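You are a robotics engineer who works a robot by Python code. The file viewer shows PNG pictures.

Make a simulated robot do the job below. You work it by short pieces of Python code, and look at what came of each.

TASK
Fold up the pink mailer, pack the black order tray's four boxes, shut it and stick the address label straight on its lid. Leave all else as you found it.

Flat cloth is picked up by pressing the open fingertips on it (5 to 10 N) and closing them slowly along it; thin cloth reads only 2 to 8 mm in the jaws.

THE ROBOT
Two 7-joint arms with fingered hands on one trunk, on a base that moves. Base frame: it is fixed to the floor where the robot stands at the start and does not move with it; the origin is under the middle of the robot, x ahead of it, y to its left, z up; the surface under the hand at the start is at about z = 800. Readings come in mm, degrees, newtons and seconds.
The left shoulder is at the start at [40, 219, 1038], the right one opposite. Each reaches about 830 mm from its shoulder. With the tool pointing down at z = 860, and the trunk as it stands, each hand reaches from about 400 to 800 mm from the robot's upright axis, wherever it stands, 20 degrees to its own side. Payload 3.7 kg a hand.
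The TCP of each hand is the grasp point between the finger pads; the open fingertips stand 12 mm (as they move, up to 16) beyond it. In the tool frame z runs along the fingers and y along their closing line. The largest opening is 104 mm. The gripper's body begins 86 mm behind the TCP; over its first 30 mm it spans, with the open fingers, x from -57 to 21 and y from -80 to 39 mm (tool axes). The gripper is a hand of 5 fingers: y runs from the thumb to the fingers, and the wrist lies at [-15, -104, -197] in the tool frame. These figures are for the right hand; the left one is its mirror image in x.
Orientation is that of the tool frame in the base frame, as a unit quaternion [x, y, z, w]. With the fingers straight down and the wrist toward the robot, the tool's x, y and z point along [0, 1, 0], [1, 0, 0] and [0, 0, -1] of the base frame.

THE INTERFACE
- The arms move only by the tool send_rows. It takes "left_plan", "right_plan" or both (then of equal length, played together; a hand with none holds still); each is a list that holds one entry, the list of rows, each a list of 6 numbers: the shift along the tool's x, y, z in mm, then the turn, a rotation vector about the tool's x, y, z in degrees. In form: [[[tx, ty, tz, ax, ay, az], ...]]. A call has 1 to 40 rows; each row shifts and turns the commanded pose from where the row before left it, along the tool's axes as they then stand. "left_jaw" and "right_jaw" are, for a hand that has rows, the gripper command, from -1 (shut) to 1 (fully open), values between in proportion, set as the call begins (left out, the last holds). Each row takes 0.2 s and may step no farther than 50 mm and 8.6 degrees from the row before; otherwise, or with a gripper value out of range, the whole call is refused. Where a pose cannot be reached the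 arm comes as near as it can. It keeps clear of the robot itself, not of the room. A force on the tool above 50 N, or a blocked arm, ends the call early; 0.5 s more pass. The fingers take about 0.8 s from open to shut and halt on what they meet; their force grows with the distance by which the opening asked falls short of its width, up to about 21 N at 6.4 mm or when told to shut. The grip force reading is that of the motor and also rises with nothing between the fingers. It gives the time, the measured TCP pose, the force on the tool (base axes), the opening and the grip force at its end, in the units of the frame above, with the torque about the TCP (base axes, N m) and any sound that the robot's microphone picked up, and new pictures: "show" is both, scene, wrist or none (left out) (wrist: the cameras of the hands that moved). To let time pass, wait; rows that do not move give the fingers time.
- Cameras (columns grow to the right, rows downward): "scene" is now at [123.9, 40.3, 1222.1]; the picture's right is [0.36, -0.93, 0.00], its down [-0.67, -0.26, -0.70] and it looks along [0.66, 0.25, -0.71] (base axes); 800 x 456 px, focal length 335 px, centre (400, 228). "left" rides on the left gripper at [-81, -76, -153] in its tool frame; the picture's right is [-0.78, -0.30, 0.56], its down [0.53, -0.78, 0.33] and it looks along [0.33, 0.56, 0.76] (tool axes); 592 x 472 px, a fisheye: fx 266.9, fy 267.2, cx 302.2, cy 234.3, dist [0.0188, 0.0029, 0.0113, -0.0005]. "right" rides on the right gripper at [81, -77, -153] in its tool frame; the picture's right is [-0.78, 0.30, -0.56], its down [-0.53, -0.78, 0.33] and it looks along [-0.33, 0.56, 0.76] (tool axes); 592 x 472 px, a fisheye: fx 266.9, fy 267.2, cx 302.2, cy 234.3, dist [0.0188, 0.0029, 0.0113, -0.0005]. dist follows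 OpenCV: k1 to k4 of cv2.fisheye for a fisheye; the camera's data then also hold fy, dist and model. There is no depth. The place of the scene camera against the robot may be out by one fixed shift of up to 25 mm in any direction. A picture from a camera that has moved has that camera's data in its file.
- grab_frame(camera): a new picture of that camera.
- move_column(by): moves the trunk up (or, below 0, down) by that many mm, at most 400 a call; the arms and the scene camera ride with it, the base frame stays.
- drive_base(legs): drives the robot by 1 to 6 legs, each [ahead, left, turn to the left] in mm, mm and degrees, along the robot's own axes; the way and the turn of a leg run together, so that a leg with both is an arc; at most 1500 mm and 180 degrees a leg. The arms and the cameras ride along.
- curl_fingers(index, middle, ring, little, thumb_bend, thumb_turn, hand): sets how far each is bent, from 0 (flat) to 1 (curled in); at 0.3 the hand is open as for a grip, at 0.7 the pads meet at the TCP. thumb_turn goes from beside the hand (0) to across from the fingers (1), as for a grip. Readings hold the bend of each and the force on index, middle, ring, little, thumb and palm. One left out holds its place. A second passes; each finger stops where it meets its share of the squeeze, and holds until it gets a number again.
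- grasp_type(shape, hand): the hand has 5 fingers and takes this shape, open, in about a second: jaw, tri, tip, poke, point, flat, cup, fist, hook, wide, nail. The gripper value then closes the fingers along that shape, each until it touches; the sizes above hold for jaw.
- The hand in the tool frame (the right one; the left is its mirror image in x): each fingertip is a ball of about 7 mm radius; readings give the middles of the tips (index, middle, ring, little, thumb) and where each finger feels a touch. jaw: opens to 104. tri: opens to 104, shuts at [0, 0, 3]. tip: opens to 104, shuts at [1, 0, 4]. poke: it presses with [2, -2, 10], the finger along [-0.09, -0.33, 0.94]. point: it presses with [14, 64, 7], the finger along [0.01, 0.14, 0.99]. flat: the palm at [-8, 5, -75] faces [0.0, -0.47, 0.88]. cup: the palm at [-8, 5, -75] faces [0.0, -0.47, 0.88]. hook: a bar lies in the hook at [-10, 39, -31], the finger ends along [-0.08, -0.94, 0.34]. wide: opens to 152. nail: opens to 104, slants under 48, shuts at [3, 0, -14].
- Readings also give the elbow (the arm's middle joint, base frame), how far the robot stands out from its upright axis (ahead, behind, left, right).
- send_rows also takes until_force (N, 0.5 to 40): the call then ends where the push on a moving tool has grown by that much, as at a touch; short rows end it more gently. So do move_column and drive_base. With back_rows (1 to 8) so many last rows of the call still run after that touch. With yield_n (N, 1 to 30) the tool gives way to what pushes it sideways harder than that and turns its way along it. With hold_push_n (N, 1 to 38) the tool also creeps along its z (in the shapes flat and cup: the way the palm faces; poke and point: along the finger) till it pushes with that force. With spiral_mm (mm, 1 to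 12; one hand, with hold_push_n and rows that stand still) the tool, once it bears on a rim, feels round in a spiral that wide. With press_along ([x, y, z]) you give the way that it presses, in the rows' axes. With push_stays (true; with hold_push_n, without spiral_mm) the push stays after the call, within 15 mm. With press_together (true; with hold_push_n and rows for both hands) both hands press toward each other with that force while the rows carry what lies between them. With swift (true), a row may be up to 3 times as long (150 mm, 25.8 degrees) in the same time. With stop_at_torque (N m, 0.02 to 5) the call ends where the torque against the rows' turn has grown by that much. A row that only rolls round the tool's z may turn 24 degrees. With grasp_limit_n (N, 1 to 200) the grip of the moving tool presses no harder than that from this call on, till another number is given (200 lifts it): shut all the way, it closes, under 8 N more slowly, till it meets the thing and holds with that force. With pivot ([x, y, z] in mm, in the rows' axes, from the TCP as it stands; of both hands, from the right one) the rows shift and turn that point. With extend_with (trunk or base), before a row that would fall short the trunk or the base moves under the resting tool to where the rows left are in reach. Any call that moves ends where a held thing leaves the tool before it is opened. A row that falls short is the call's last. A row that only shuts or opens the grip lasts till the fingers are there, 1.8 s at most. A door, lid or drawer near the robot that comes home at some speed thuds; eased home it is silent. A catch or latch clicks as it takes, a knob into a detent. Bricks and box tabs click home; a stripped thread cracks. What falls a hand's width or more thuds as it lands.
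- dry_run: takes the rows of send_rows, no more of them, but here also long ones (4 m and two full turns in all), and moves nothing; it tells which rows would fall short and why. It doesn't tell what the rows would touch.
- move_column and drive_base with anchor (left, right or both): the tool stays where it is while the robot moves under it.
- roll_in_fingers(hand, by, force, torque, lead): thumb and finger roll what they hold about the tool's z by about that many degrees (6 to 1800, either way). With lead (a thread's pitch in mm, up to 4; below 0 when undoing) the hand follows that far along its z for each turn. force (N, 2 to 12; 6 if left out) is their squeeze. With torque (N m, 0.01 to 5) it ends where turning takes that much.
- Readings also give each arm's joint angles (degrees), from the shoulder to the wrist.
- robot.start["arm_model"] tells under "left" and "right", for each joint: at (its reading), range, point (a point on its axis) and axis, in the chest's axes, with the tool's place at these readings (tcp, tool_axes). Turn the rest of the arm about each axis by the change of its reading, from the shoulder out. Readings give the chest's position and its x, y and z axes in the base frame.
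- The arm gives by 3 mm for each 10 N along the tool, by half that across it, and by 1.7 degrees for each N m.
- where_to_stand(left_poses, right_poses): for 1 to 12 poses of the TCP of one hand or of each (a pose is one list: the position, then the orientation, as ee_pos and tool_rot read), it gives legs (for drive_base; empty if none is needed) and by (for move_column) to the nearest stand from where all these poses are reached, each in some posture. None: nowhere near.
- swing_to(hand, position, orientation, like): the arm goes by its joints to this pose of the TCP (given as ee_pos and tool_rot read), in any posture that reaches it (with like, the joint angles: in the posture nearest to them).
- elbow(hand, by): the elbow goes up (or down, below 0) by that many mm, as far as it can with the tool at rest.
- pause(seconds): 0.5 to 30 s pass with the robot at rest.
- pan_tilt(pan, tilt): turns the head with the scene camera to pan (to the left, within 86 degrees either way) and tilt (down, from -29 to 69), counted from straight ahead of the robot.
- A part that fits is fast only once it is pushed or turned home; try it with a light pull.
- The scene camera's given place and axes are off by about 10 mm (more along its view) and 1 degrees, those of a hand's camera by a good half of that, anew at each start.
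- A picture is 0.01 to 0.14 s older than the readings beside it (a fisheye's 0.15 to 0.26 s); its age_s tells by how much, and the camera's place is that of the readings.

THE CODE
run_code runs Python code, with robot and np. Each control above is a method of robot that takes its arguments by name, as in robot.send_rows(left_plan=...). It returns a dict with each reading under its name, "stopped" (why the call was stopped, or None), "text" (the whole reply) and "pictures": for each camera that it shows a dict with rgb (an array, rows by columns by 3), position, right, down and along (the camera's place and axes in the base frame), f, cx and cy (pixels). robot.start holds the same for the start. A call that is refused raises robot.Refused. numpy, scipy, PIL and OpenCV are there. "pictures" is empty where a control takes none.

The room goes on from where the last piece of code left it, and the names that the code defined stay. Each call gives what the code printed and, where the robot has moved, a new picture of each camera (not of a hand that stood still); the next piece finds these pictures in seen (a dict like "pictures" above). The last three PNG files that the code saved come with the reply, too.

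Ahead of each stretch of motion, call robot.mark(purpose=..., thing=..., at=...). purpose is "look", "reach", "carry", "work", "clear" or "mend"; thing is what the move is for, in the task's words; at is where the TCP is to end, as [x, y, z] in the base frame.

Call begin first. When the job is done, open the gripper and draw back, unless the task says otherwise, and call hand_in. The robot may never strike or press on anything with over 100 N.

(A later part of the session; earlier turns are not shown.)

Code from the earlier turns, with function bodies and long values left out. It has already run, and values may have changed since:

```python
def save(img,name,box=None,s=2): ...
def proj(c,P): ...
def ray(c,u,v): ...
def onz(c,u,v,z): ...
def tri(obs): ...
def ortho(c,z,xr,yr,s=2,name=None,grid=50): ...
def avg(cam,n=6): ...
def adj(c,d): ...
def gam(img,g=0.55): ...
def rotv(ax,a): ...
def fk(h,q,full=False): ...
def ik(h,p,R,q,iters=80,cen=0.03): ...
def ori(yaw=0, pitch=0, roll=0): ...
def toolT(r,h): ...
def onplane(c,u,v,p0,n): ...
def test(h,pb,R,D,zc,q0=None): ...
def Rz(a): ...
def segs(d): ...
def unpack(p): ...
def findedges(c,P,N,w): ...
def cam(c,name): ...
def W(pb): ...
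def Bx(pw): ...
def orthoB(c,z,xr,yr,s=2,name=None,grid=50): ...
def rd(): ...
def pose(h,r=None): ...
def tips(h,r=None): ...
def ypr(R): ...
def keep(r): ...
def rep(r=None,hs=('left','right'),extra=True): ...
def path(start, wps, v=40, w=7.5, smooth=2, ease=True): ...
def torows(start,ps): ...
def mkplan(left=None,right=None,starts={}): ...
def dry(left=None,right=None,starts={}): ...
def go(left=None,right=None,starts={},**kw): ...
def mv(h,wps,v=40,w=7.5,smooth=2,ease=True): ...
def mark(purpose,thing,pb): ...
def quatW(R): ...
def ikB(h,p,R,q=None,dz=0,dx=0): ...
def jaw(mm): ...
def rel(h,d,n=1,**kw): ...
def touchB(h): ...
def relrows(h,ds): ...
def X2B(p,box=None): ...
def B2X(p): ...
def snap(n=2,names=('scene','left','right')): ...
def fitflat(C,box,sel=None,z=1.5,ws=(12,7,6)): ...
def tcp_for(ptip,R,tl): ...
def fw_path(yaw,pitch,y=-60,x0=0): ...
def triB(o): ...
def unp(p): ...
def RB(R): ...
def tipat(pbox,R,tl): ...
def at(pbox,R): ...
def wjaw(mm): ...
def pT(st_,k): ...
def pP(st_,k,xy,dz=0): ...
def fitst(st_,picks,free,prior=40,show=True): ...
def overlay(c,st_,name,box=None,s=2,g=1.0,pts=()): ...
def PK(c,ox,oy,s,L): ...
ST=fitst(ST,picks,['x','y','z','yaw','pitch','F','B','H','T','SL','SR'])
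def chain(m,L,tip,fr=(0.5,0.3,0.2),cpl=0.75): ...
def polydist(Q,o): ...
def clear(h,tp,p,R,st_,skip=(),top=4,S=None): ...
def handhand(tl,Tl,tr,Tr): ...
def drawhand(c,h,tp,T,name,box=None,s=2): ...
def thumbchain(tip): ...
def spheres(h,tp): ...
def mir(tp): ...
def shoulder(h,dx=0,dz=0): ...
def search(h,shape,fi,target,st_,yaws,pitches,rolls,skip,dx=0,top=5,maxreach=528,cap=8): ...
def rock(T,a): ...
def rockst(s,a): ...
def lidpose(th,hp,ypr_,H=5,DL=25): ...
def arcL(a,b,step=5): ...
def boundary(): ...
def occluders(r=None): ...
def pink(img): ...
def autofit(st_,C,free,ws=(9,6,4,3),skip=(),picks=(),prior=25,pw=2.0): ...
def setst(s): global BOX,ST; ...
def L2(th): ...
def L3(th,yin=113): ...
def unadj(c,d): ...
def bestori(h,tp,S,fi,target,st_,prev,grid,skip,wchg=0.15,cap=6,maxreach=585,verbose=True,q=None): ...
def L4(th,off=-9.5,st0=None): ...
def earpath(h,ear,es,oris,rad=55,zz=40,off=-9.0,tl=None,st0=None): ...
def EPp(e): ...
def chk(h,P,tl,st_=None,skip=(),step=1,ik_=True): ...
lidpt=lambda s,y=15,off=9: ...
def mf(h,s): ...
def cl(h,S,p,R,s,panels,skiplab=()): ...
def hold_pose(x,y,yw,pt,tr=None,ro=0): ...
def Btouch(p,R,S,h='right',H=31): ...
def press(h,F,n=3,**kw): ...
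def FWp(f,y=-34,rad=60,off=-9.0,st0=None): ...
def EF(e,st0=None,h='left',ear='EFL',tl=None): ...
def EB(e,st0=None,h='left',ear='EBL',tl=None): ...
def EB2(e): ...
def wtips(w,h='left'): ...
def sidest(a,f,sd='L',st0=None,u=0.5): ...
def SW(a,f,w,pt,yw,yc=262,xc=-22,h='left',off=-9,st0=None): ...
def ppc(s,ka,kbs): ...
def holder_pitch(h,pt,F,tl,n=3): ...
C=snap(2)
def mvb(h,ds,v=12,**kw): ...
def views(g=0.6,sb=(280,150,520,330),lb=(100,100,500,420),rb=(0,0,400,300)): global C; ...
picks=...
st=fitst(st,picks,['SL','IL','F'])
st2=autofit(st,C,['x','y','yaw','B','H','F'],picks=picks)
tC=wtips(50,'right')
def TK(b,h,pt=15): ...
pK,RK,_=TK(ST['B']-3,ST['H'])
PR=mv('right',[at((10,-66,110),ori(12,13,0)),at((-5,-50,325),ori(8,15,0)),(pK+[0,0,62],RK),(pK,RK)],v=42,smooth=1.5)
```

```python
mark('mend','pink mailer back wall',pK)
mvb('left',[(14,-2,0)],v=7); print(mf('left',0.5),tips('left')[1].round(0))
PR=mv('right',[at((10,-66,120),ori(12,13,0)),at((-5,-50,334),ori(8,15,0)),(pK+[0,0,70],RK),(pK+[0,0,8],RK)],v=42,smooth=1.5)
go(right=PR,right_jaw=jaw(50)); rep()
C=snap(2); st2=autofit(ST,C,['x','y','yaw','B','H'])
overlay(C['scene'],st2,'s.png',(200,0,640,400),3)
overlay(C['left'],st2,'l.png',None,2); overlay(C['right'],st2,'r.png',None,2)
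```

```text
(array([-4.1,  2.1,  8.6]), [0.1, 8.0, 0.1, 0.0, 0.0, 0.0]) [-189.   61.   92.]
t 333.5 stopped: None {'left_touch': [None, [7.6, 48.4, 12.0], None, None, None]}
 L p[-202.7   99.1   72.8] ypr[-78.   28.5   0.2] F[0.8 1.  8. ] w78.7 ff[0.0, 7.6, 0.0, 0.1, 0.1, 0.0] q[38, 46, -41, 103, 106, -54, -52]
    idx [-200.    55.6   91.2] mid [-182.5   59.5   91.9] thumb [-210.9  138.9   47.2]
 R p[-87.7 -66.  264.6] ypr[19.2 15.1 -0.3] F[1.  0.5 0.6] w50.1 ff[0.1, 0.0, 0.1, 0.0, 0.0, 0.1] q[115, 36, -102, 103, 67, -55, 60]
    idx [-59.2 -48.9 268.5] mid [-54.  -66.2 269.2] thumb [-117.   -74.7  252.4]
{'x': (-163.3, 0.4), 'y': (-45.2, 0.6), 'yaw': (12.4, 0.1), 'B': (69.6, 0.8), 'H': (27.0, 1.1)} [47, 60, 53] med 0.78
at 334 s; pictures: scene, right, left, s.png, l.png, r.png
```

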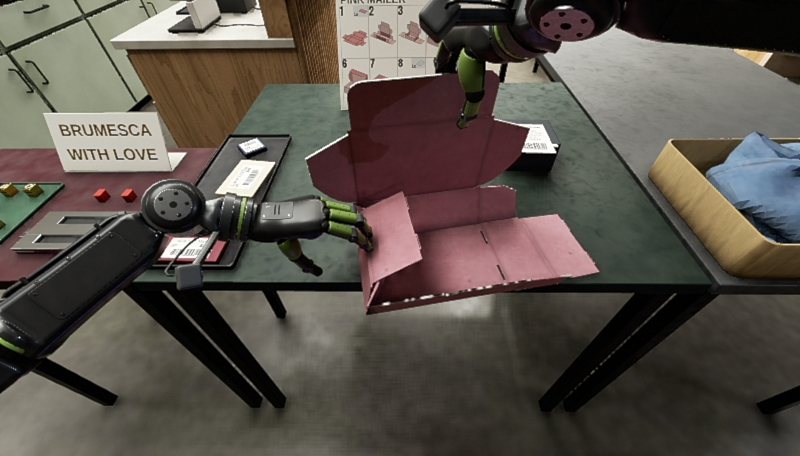

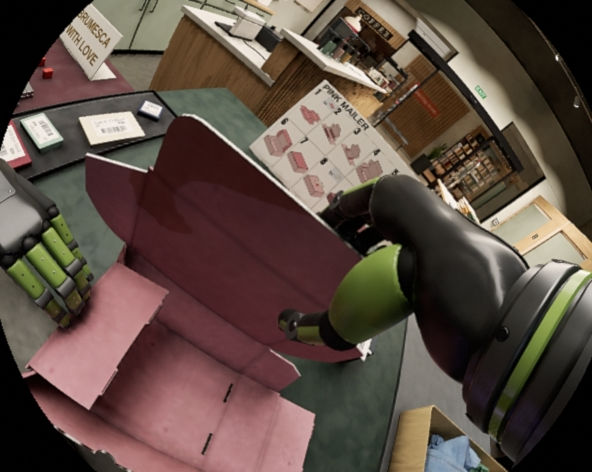

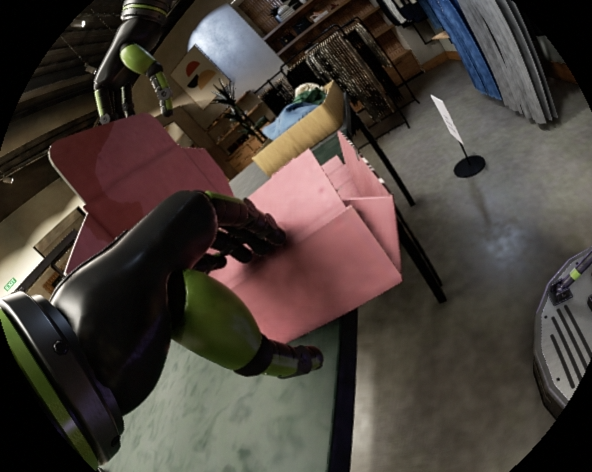

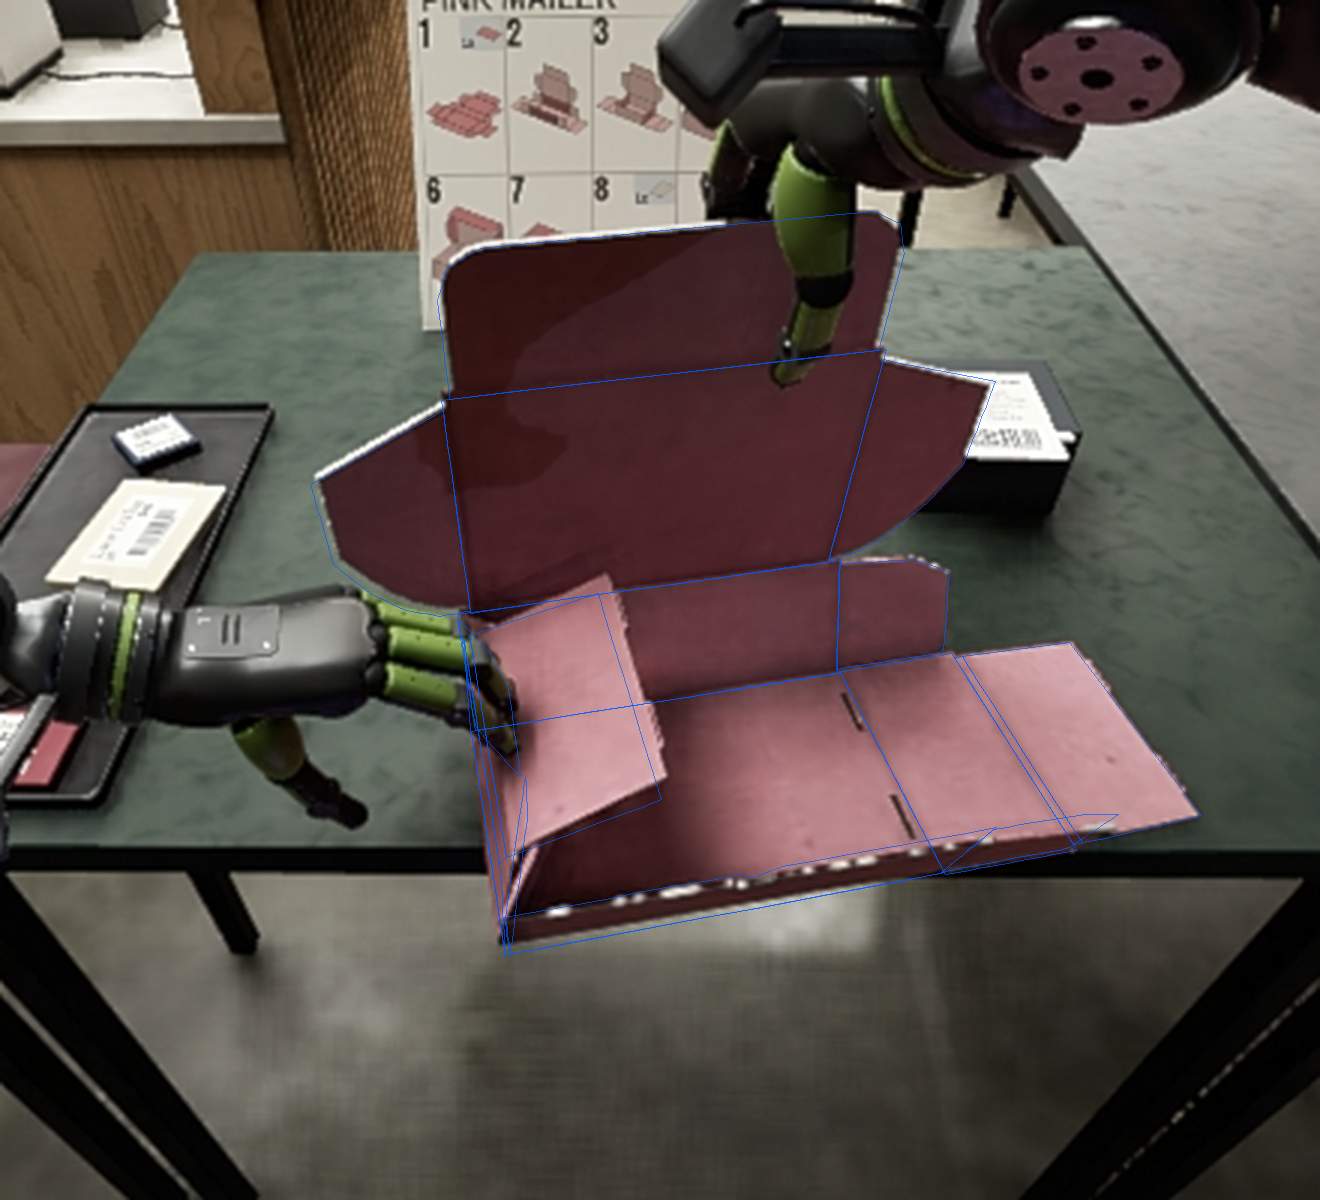

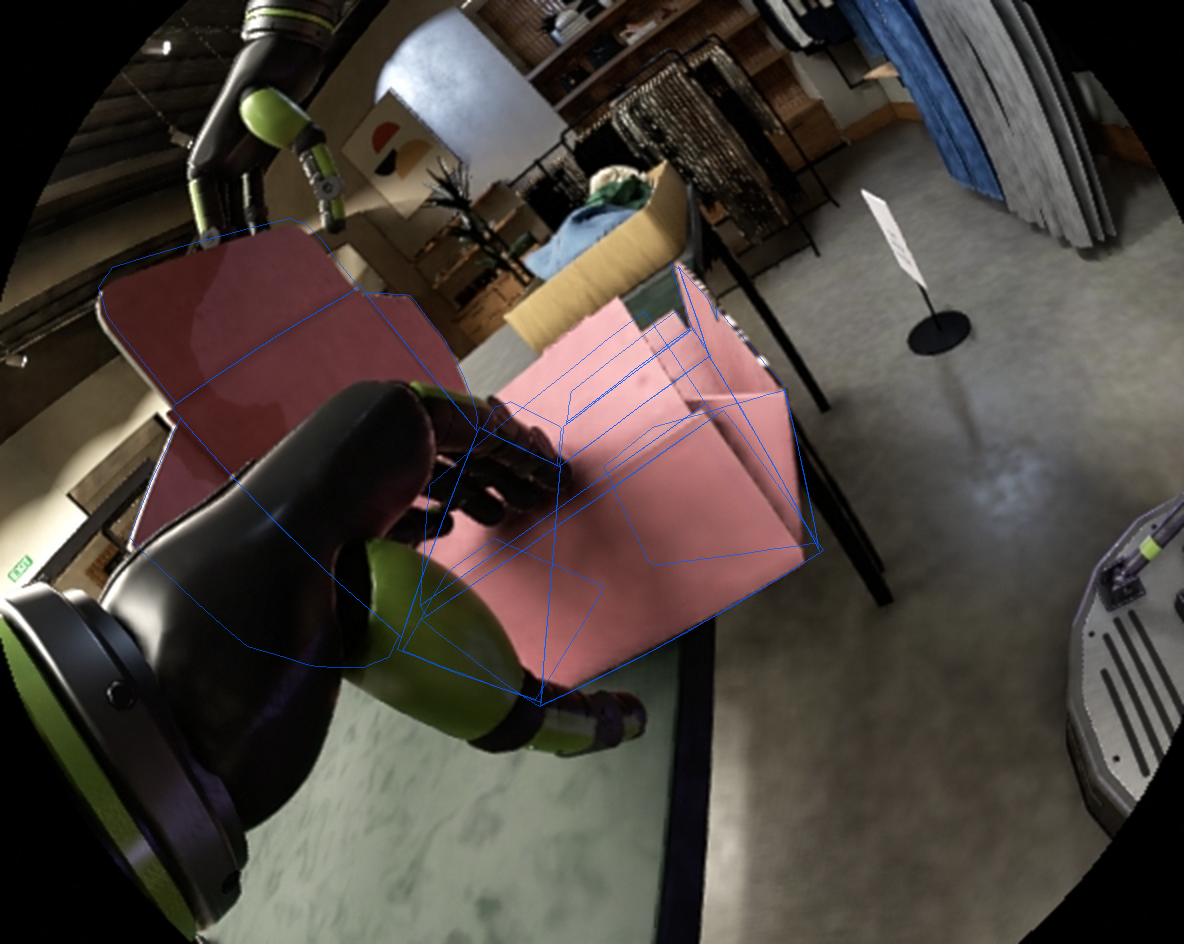

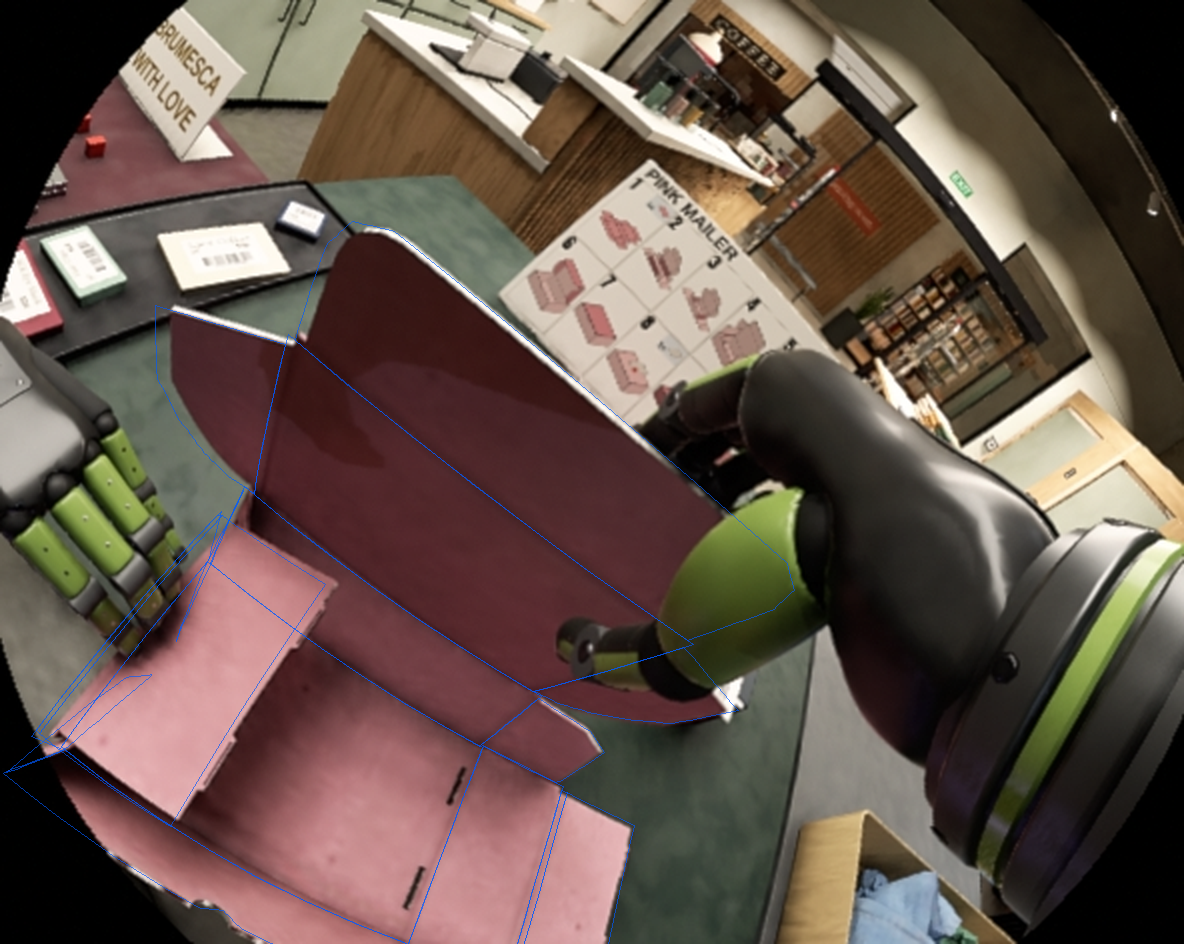

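```python
setst(dict(st2,x=-160,y=-45,yaw=11.8,B=72,H=25,SL=97,UL=32,IL=32,F=68))
P=mv('right',[TK(78,27)[:2],TK(87,30)[:2]],v=14,smooth=1)
print([B2X(p).round(0) for p,R in P])
mark('work','pink mailer back wall: draw it upright',P[-1][0]); go(right=P); rep(); print(mf('left',1))
C=snap(2); st2=autofit(dict(ST,B=85,H=32),C,['x','y','yaw','B','H'])
overlay(C['scene'],st2,'s.png',(200,0,640,400),3)
save(C['left']['rgb'],'l.png',None,2); save(gam(C['right']['rgb'],0.7),'r.png',None,2)
```

```text
[array([ 60., -35., 265.]), array([ 48., -35., 267.]), array([ 35., -34., 268.]), array([ 23., -34., 270.]), array([ 11., -34., 268.]), array([ -1., -34., 266.]), array([-14., -34., 263.]), array([-26., -34., 260.]), array([-32., -34., 259.])]
t 335.8 stopped: None {'left_touch': [None, [7.9, 46.7, 12.2], None, None, None], 'right_touch': [[7.0, 26.8, 5.6], None, None, None, None]}
 L p[-202.9   98.9   73.2] ypr[-78.2  28.5   0.3] F[-0.5  1.5  8.4] w78.4 ff[0.1, 8.6, 0.0, 0.1, 0.0, 0.5] q[38, 46, -41, 103, 106, -54, -53]
    idx [-200.5   55.4   91.6] mid [-183.    59.2   92.4] thumb [-211.   138.7   47.6]
 R p[-183.9  -86.5  259.5] ypr[19.9 15.3 -0.1] F[0.7 0.5 1.2] w50.2 ff[0.9, 0.0, 0.0, 0.1, 0.0, 0.0] q[120, 47, -102, 125, 64, -62, 70]
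    idx [-154.5  -69.1  264.4] mid [-150.2  -86.3  264.2] thumb [-213.   -95.6  247.2]
(array([-0.5,  1.8,  8.7]), [0.0, 9.0, 0.0, 0.0, 0.1, 0.5])
{'x': (-159.0, 0.3), 'y': (-45.3, 0.4), 'yaw': (11.3, 0.1), 'B': (72.2, 0.4), 'H': (49.9, 0.5)} [44, 84, 67] med 0.53
at 337 s; pictures: scene, right, s.png, l.png, r.png
```

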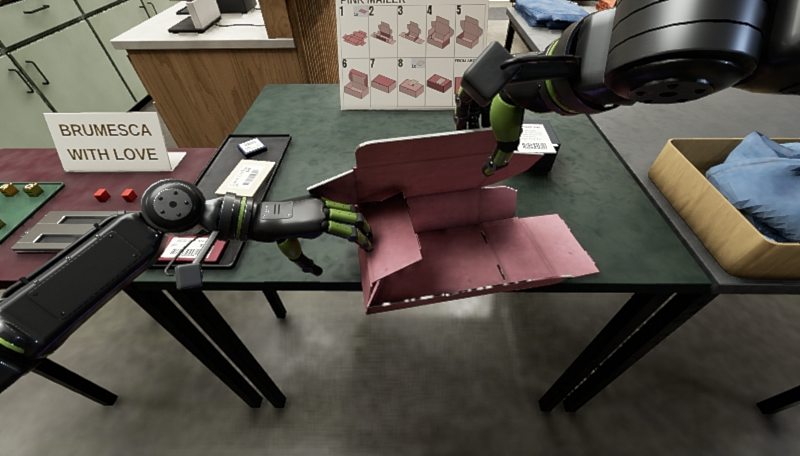

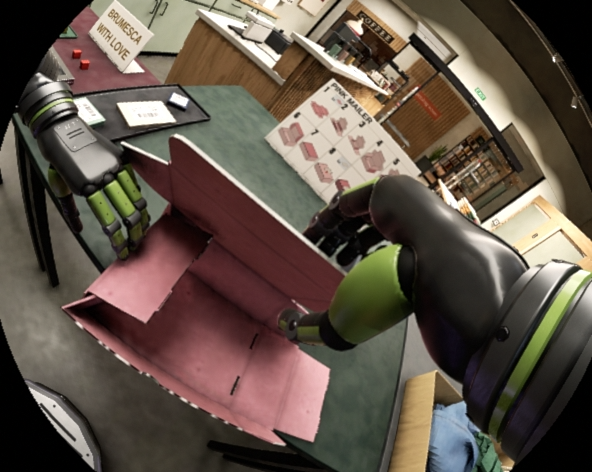

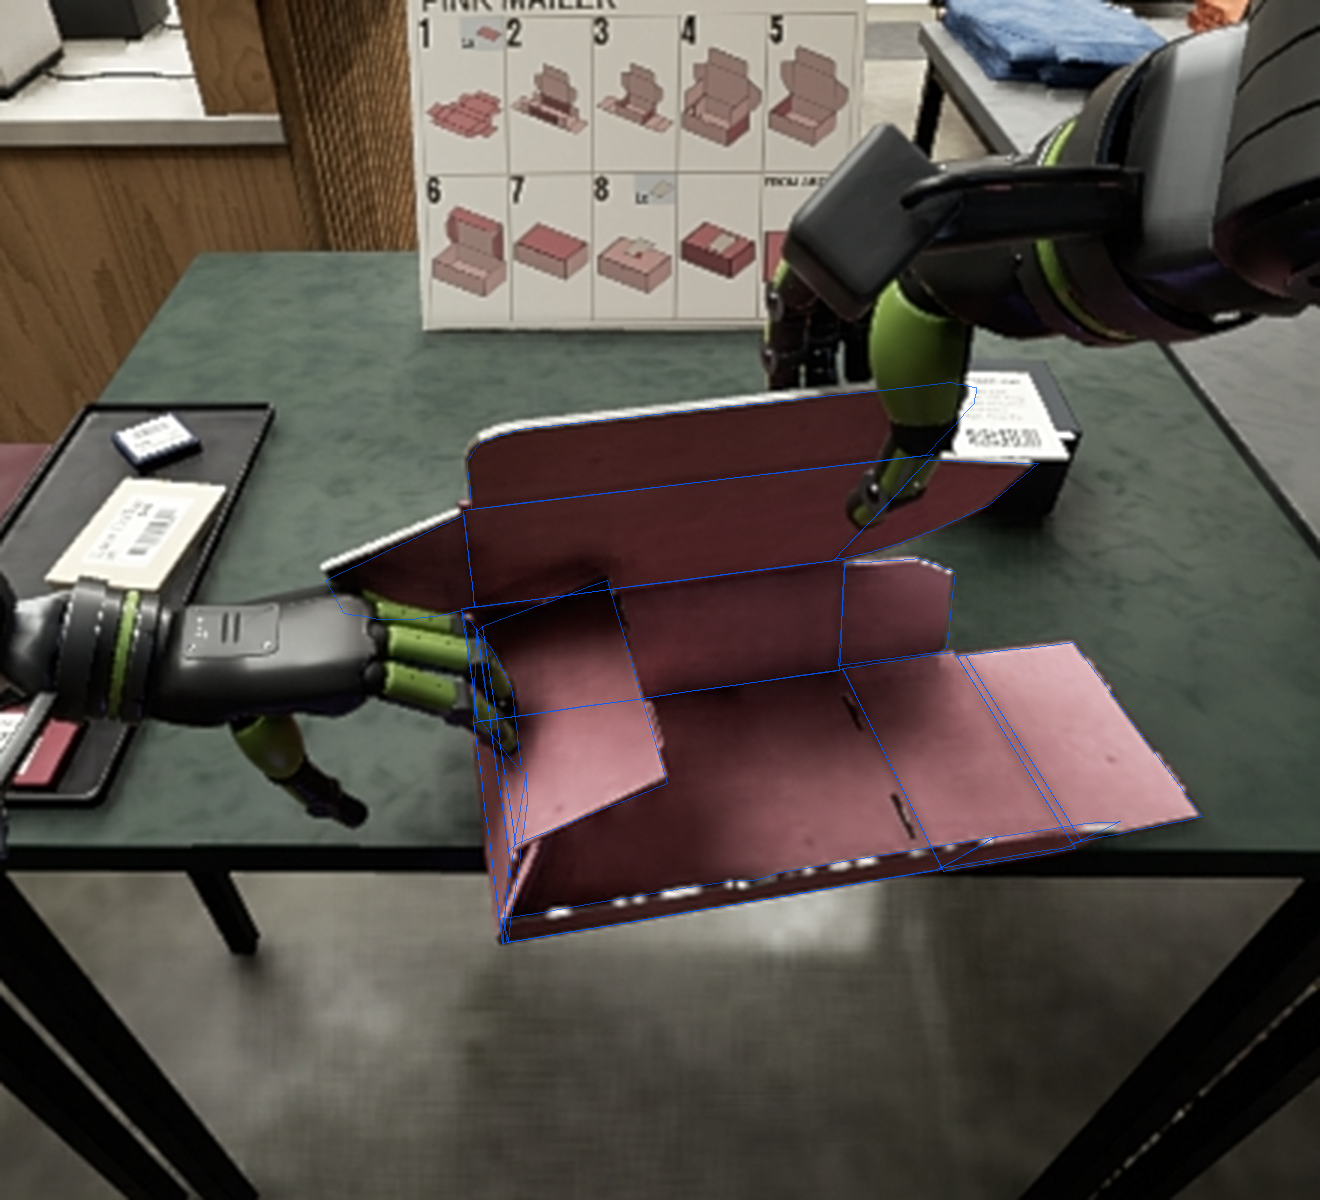

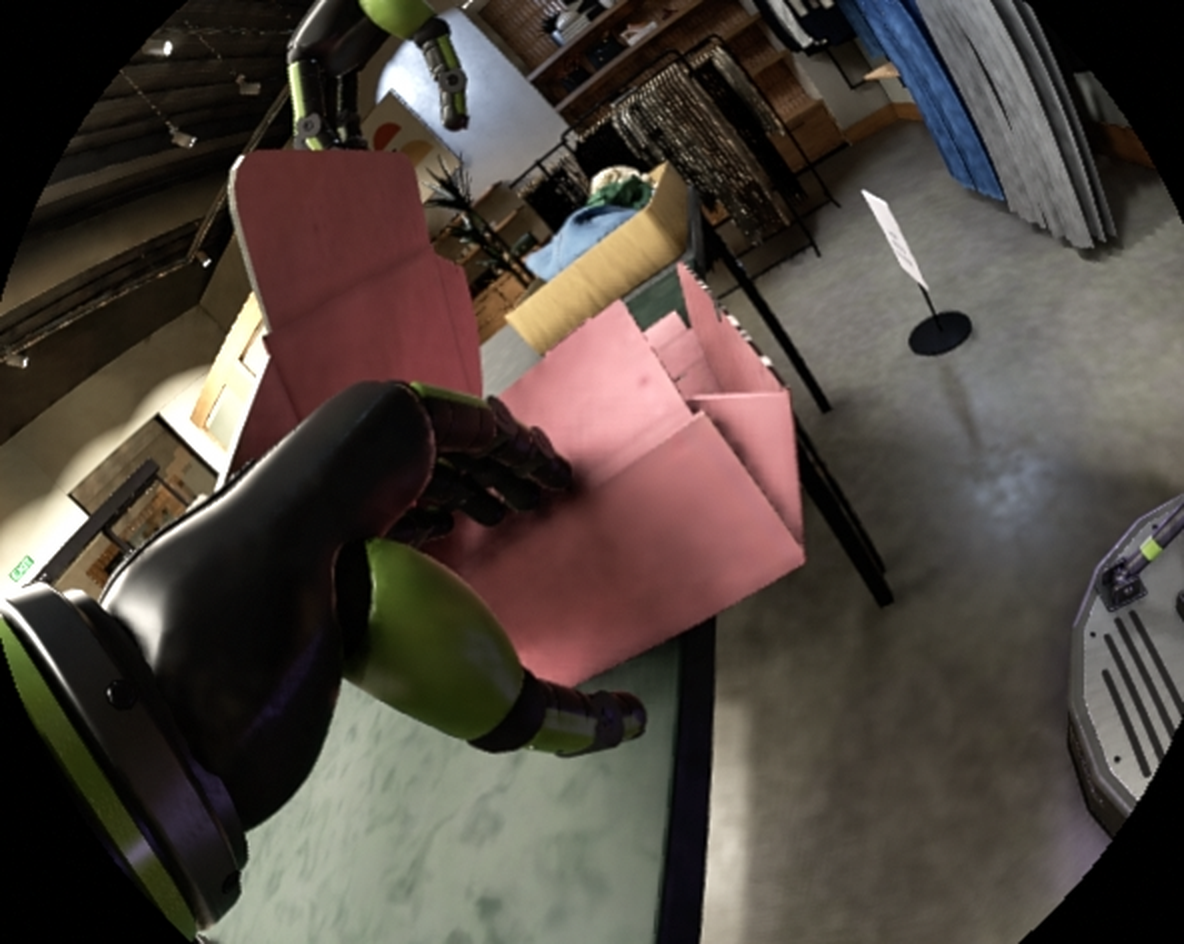

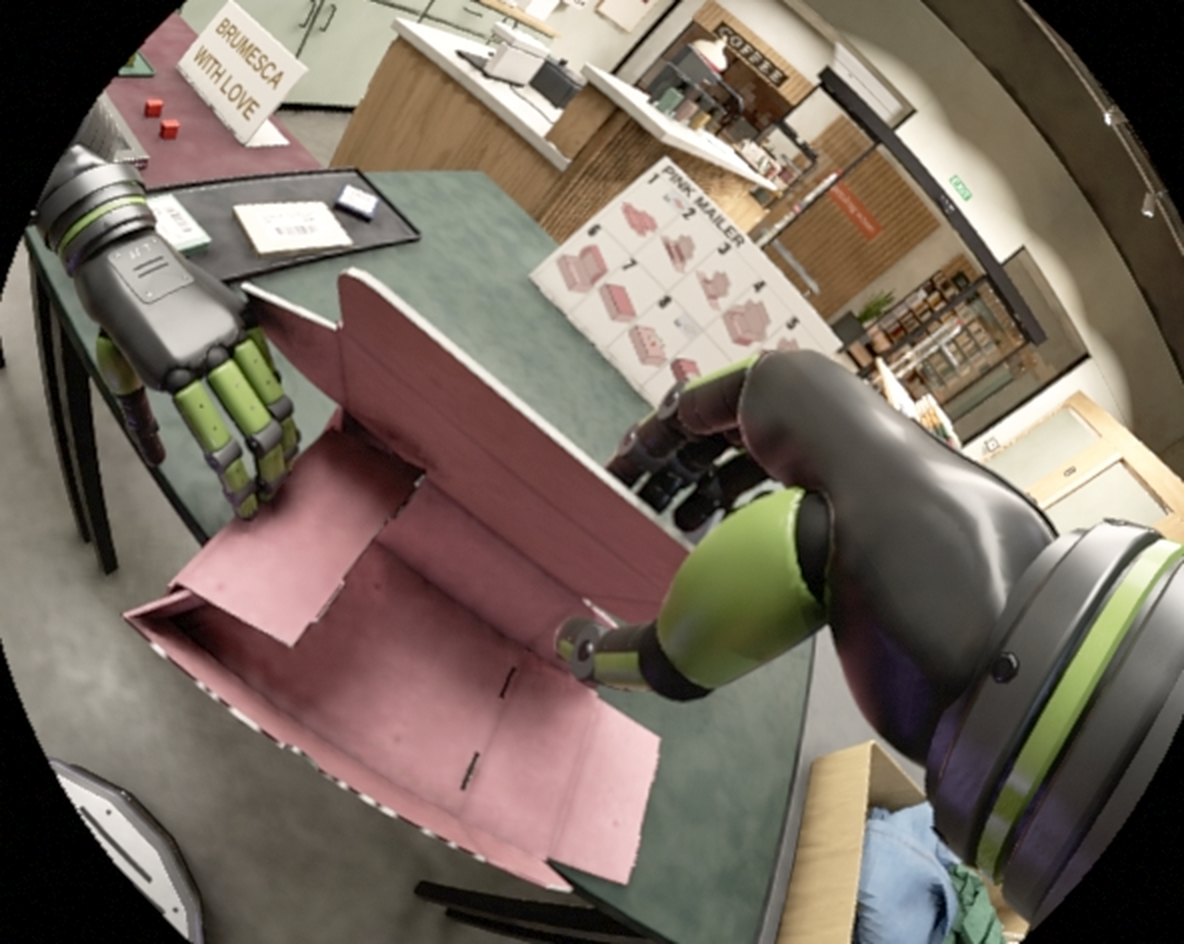

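```python
setst(dict(ST,x=-159.3,y=-45.2,yaw=11.4,B=72,H=30))
def TP(b,h,y=-40,c=356):
    s=dict(ST,B=b,H=h); R=RB(ori(0,b+h-90,0)); return pP(s,'T',(c,y),-0.5)-R@np.array([0,0,4.]),R,s
P=mv('right',[TP(72,29)[:2]],v=18,smooth=0)
mark('mend','pink mailer lid: steady the blank',P[-1][0]); go(right=P)
go(right=[pose('right')]*2,right_jaw=-1,grasp_limit_n=10); rep(hs=('right',))
t=wtips(104)
def Ltip(x,y,z,pt,w,yw=-90,h='left'):
    R=RB(ori(yw,pt,0)); return X2B((x,y,z))-R@wtips(w,h)[1],R
P=mv('left',[Ltip(-14,98,116,31,104),Ltip(-26,78,128,33,104),Ltip(-28,66,115,33,104)],v=12,smooth=1)
mark('mend','pink mailer left inner wall',P[-1][0]); go(left=P,left_jaw=wjaw(104)); rep(); print(B2X(tips('left')).round(0).tolist())
views(0.7,rb=(0,100,400,472))
```

```text
t 340.9 stopped: None {'left_mean force': [0.14, 1.18, 8.29], 'left_touch': [None, [7.5, 47.5, 11.5], None, None, None], 'right_mean force': [-0.25, -0.03, 0.3], 'right_touch': [[5.0, -1.6, 4.8], [-11.5, -1.0, 3.1], [-28.2, -1.0, 1.0], [-42.8, -1.8, -10.8], [-0.2, -3.3, 3.6]]}
 R p[-86.5 -70.9 274.4] ypr[11.5 11.  -0.1] F[-0.2 -0.1  0.7] w0.3 ff[7.7, 0.5, 2.8, 1.3, 12.2, 0.1] q[117, 33, -102, 98, 72, -63, 62]
    idx [-83.1 -65.5 271.5] mid [-79.3 -80.5 272.4] thumb [-94.7 -72.3 268.8]
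t 342.8 stopped: None {'left_touch': [None, [11.1, 62.7, 11.0], None, None, None], 'right_touch': [[5.2, -0.5, 4.3], [-10.6, -1.0, 3.2], [-27.7, -1.6, 1.1], [-43.1, -1.9, -12.1], [0.3, -3.4, 4.0]]}
 L p[-223.    64.2   80.7] ypr[-78.8  32.4  -0.3] F[1.2 2.3 2.1] w105.2 ff[0.0, 2.9, 0.0, 0.0, 0.0, 0.0] q[36, 44, -41, 107, 104, -49, -49]
    idx [-218.2   12.3  109.9] mid [-200.2   15.2  110.3] thumb [-232.1  111.9   47.3]
 R p[-85.4 -70.1 275.8] ypr[11.5 10.9 -0. ] F[-0.7 -1.1  2.5] w0.3 ff[7.5, 0.5, 2.4, 1.4, 11.9, 0.0] q[117, 33, -102, 98, 72, -63, 62]
    idx [-82.  -64.6 272.9] mid [-78.2 -79.6 273.8] thumb [-93.7 -71.5 270.2]
[[-46.0, 68.0, 110.0], [-28.0, 67.0, 110.0], [-14.0, 70.0, 113.0], [2.0, 82.0, 127.0], [-40.0, 168.0, 47.0]]
at 343 s; pictures: scene, right, left, s.png, l.png, r.png
```

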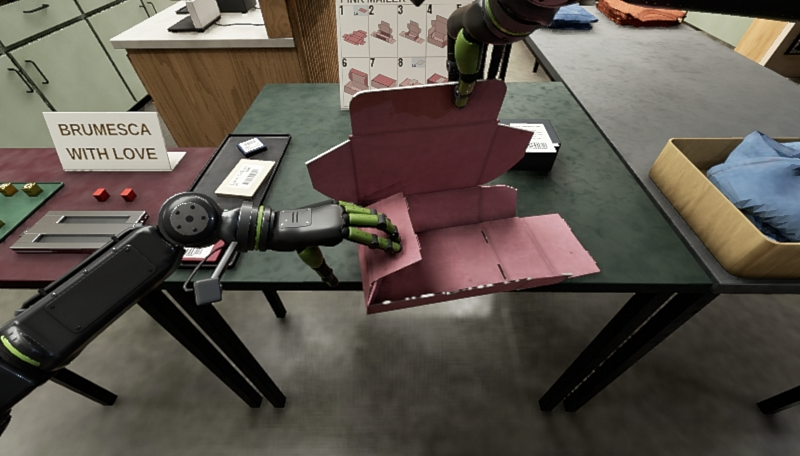

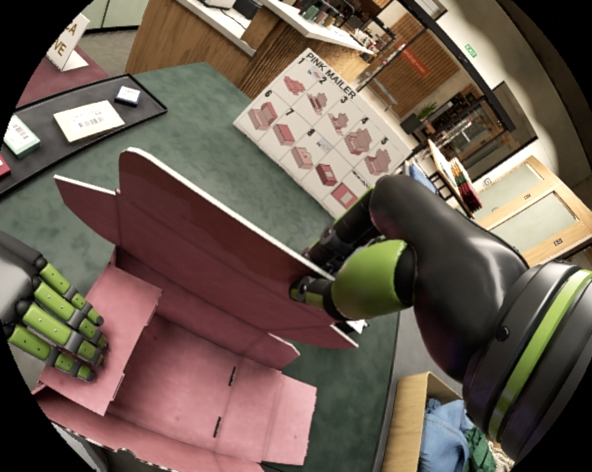

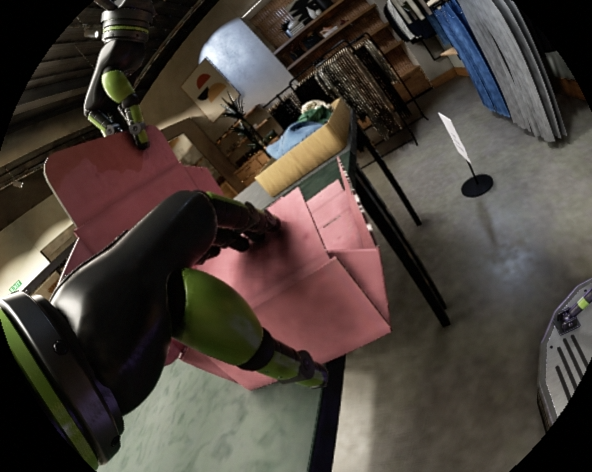

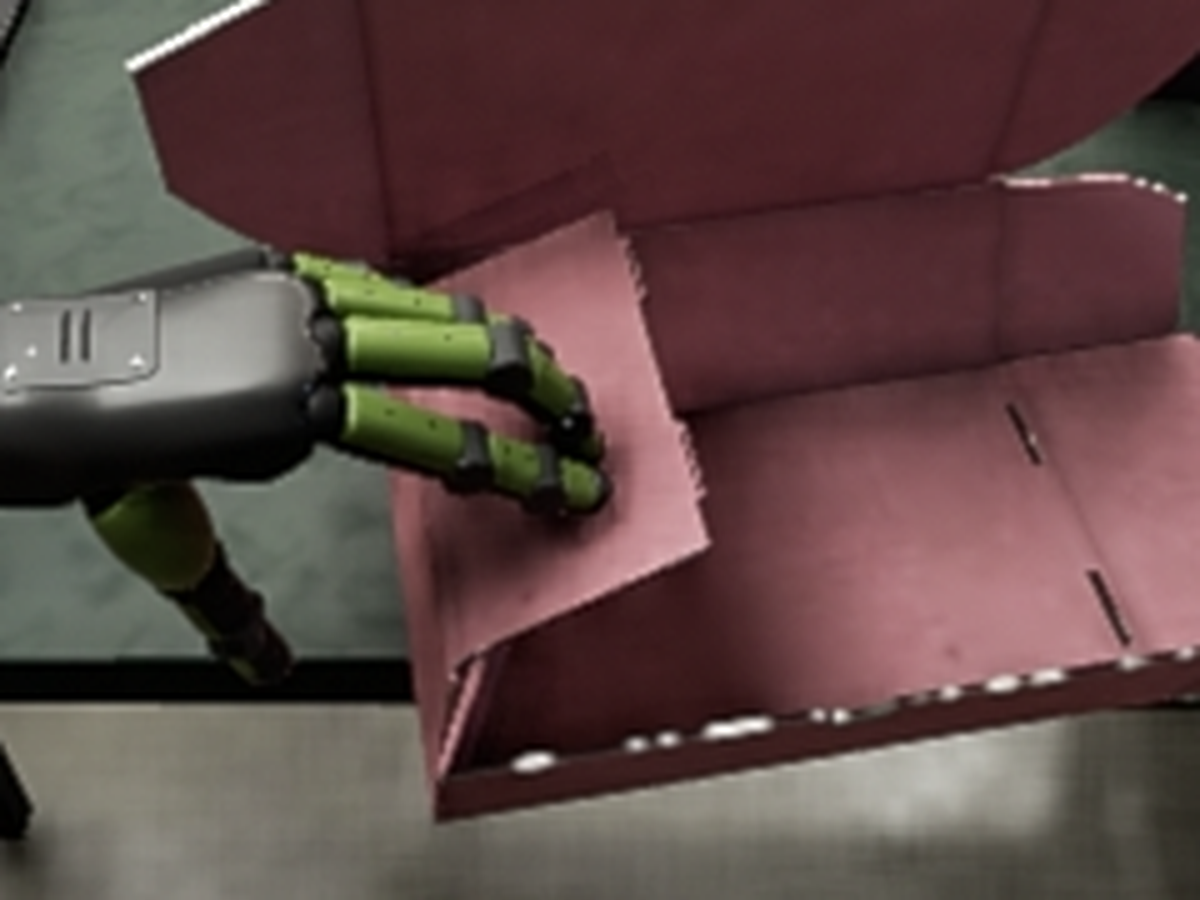

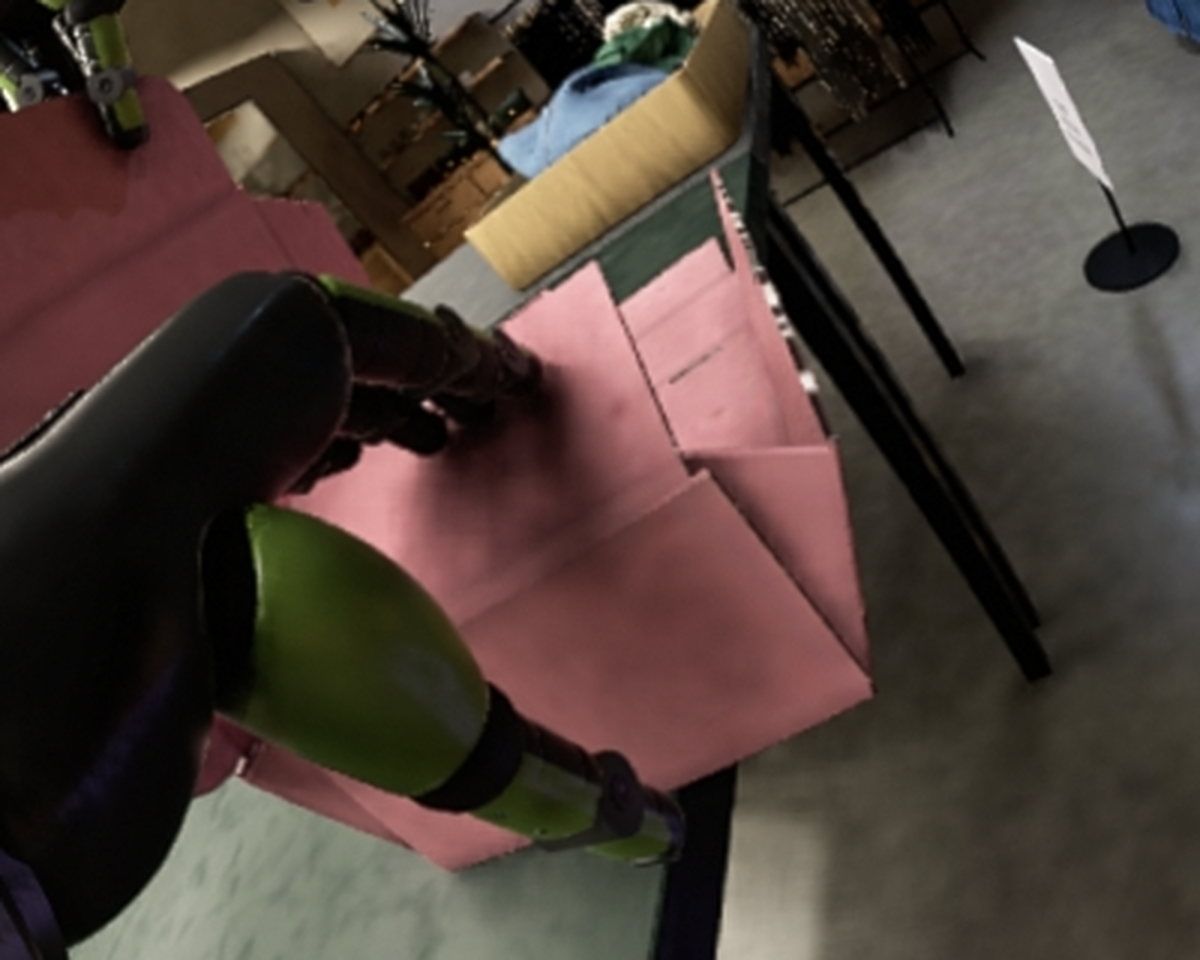

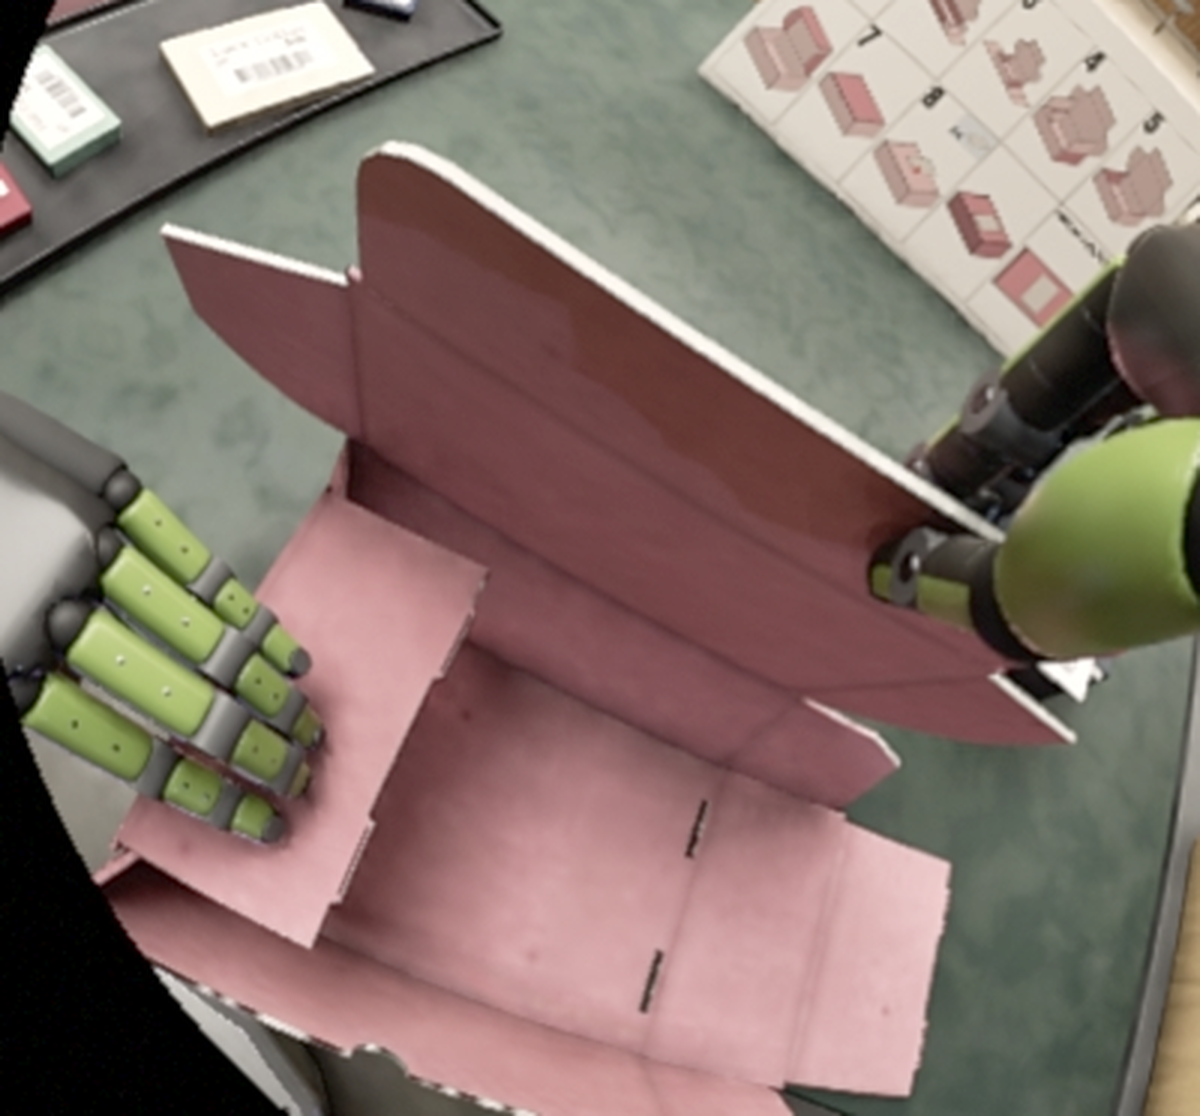

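```python
st=dict(sidest(98,62),F=68,EFL=112,EBL=110)
picks=PK(C['scene'],280,150,5,[('IL',(-74.5,286.4),(709,545)),('IL',(74.5,286.4),(611,211)),('SL',(-81.3,203.3),(452,675)),('F',(-158.8,121),(442,778)),('base',(-80,123.5),(438,822))])+PK(C['right'],0,100,3,[('IL',(-74.5,286.4),(312,946)),('IL',(74.5,286.4),(488,570)),('IR',(74.5,-286.4),(950,863))])
st=fitst(st,picks,['x','y','yaw','SL','IL','F']); print('edge',B2X(pP(st,'IL',(-30,289.4))).round(0))
e=B2X(pP(st,'IL',(-30,289.4)))
P=mv('left',[Ltip(-28,e[1]+10,e[2]+9,30,112),Ltip(-28,e[1]-15,e[2]+10,28,112),Ltip(-28,e[1]-19,e[2]-6,27,112),Ltip(-28,e[1]-12,e[2]-13,27,112)],v=10,smooth=1)
go(left=P,left_jaw=wjaw(112)); rep(hs=('left',)); print(B2X(tips('left')).round(0).tolist())
views(0.7,rb=(0,100,400,472))
```

```text
{'x': -158.1, 'y': -46.0, 'yaw': 11.4, 'SL': 96.3, 'IL': 32.5, 'F': 68.0} res [0.8 0.4 0.7 0.3 0.6 0.6 1.1 0.2]
edge [-29.  35. 114.]
t 345.1 stopped: None {'left_touch': [[-11.5, 24.8, -71.3], None, None, [46.7, 19.4, -72.2], [-1.3, -58.3, 1.7]], 'right_touch': [[6.1, -1.2, 5.0], [-11.0, -1.4, 2.9], [-28.0, -0.3, 0.5], [-42.6, -0.7, -11.4], [0.1, -3.7, 4.2]]}
 L p[-213.    25.5   75.4] ypr[-78.4  26.3   0.3] F[-0.8  3.4  9.8] w113.7 ff[1.2, 0.1, 0.0, 5.3, 6.8, 1.5] q[44, 39, -50, 106, 92, -50, -37]
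    idx [-207.9  -31.1  103.5] mid [-190.9  -28.6  101.3] thumb [-226.4   82.1   47.5]
[[-45.0, 23.0, 104.0], [-28.0, 23.0, 101.0], [-12.0, 24.0, 105.0], [5.0, 34.0, 122.0], [-41.0, 138.0, 48.0]]
at 345 s; pictures: scene, left, s.png, l.png, r.png
```

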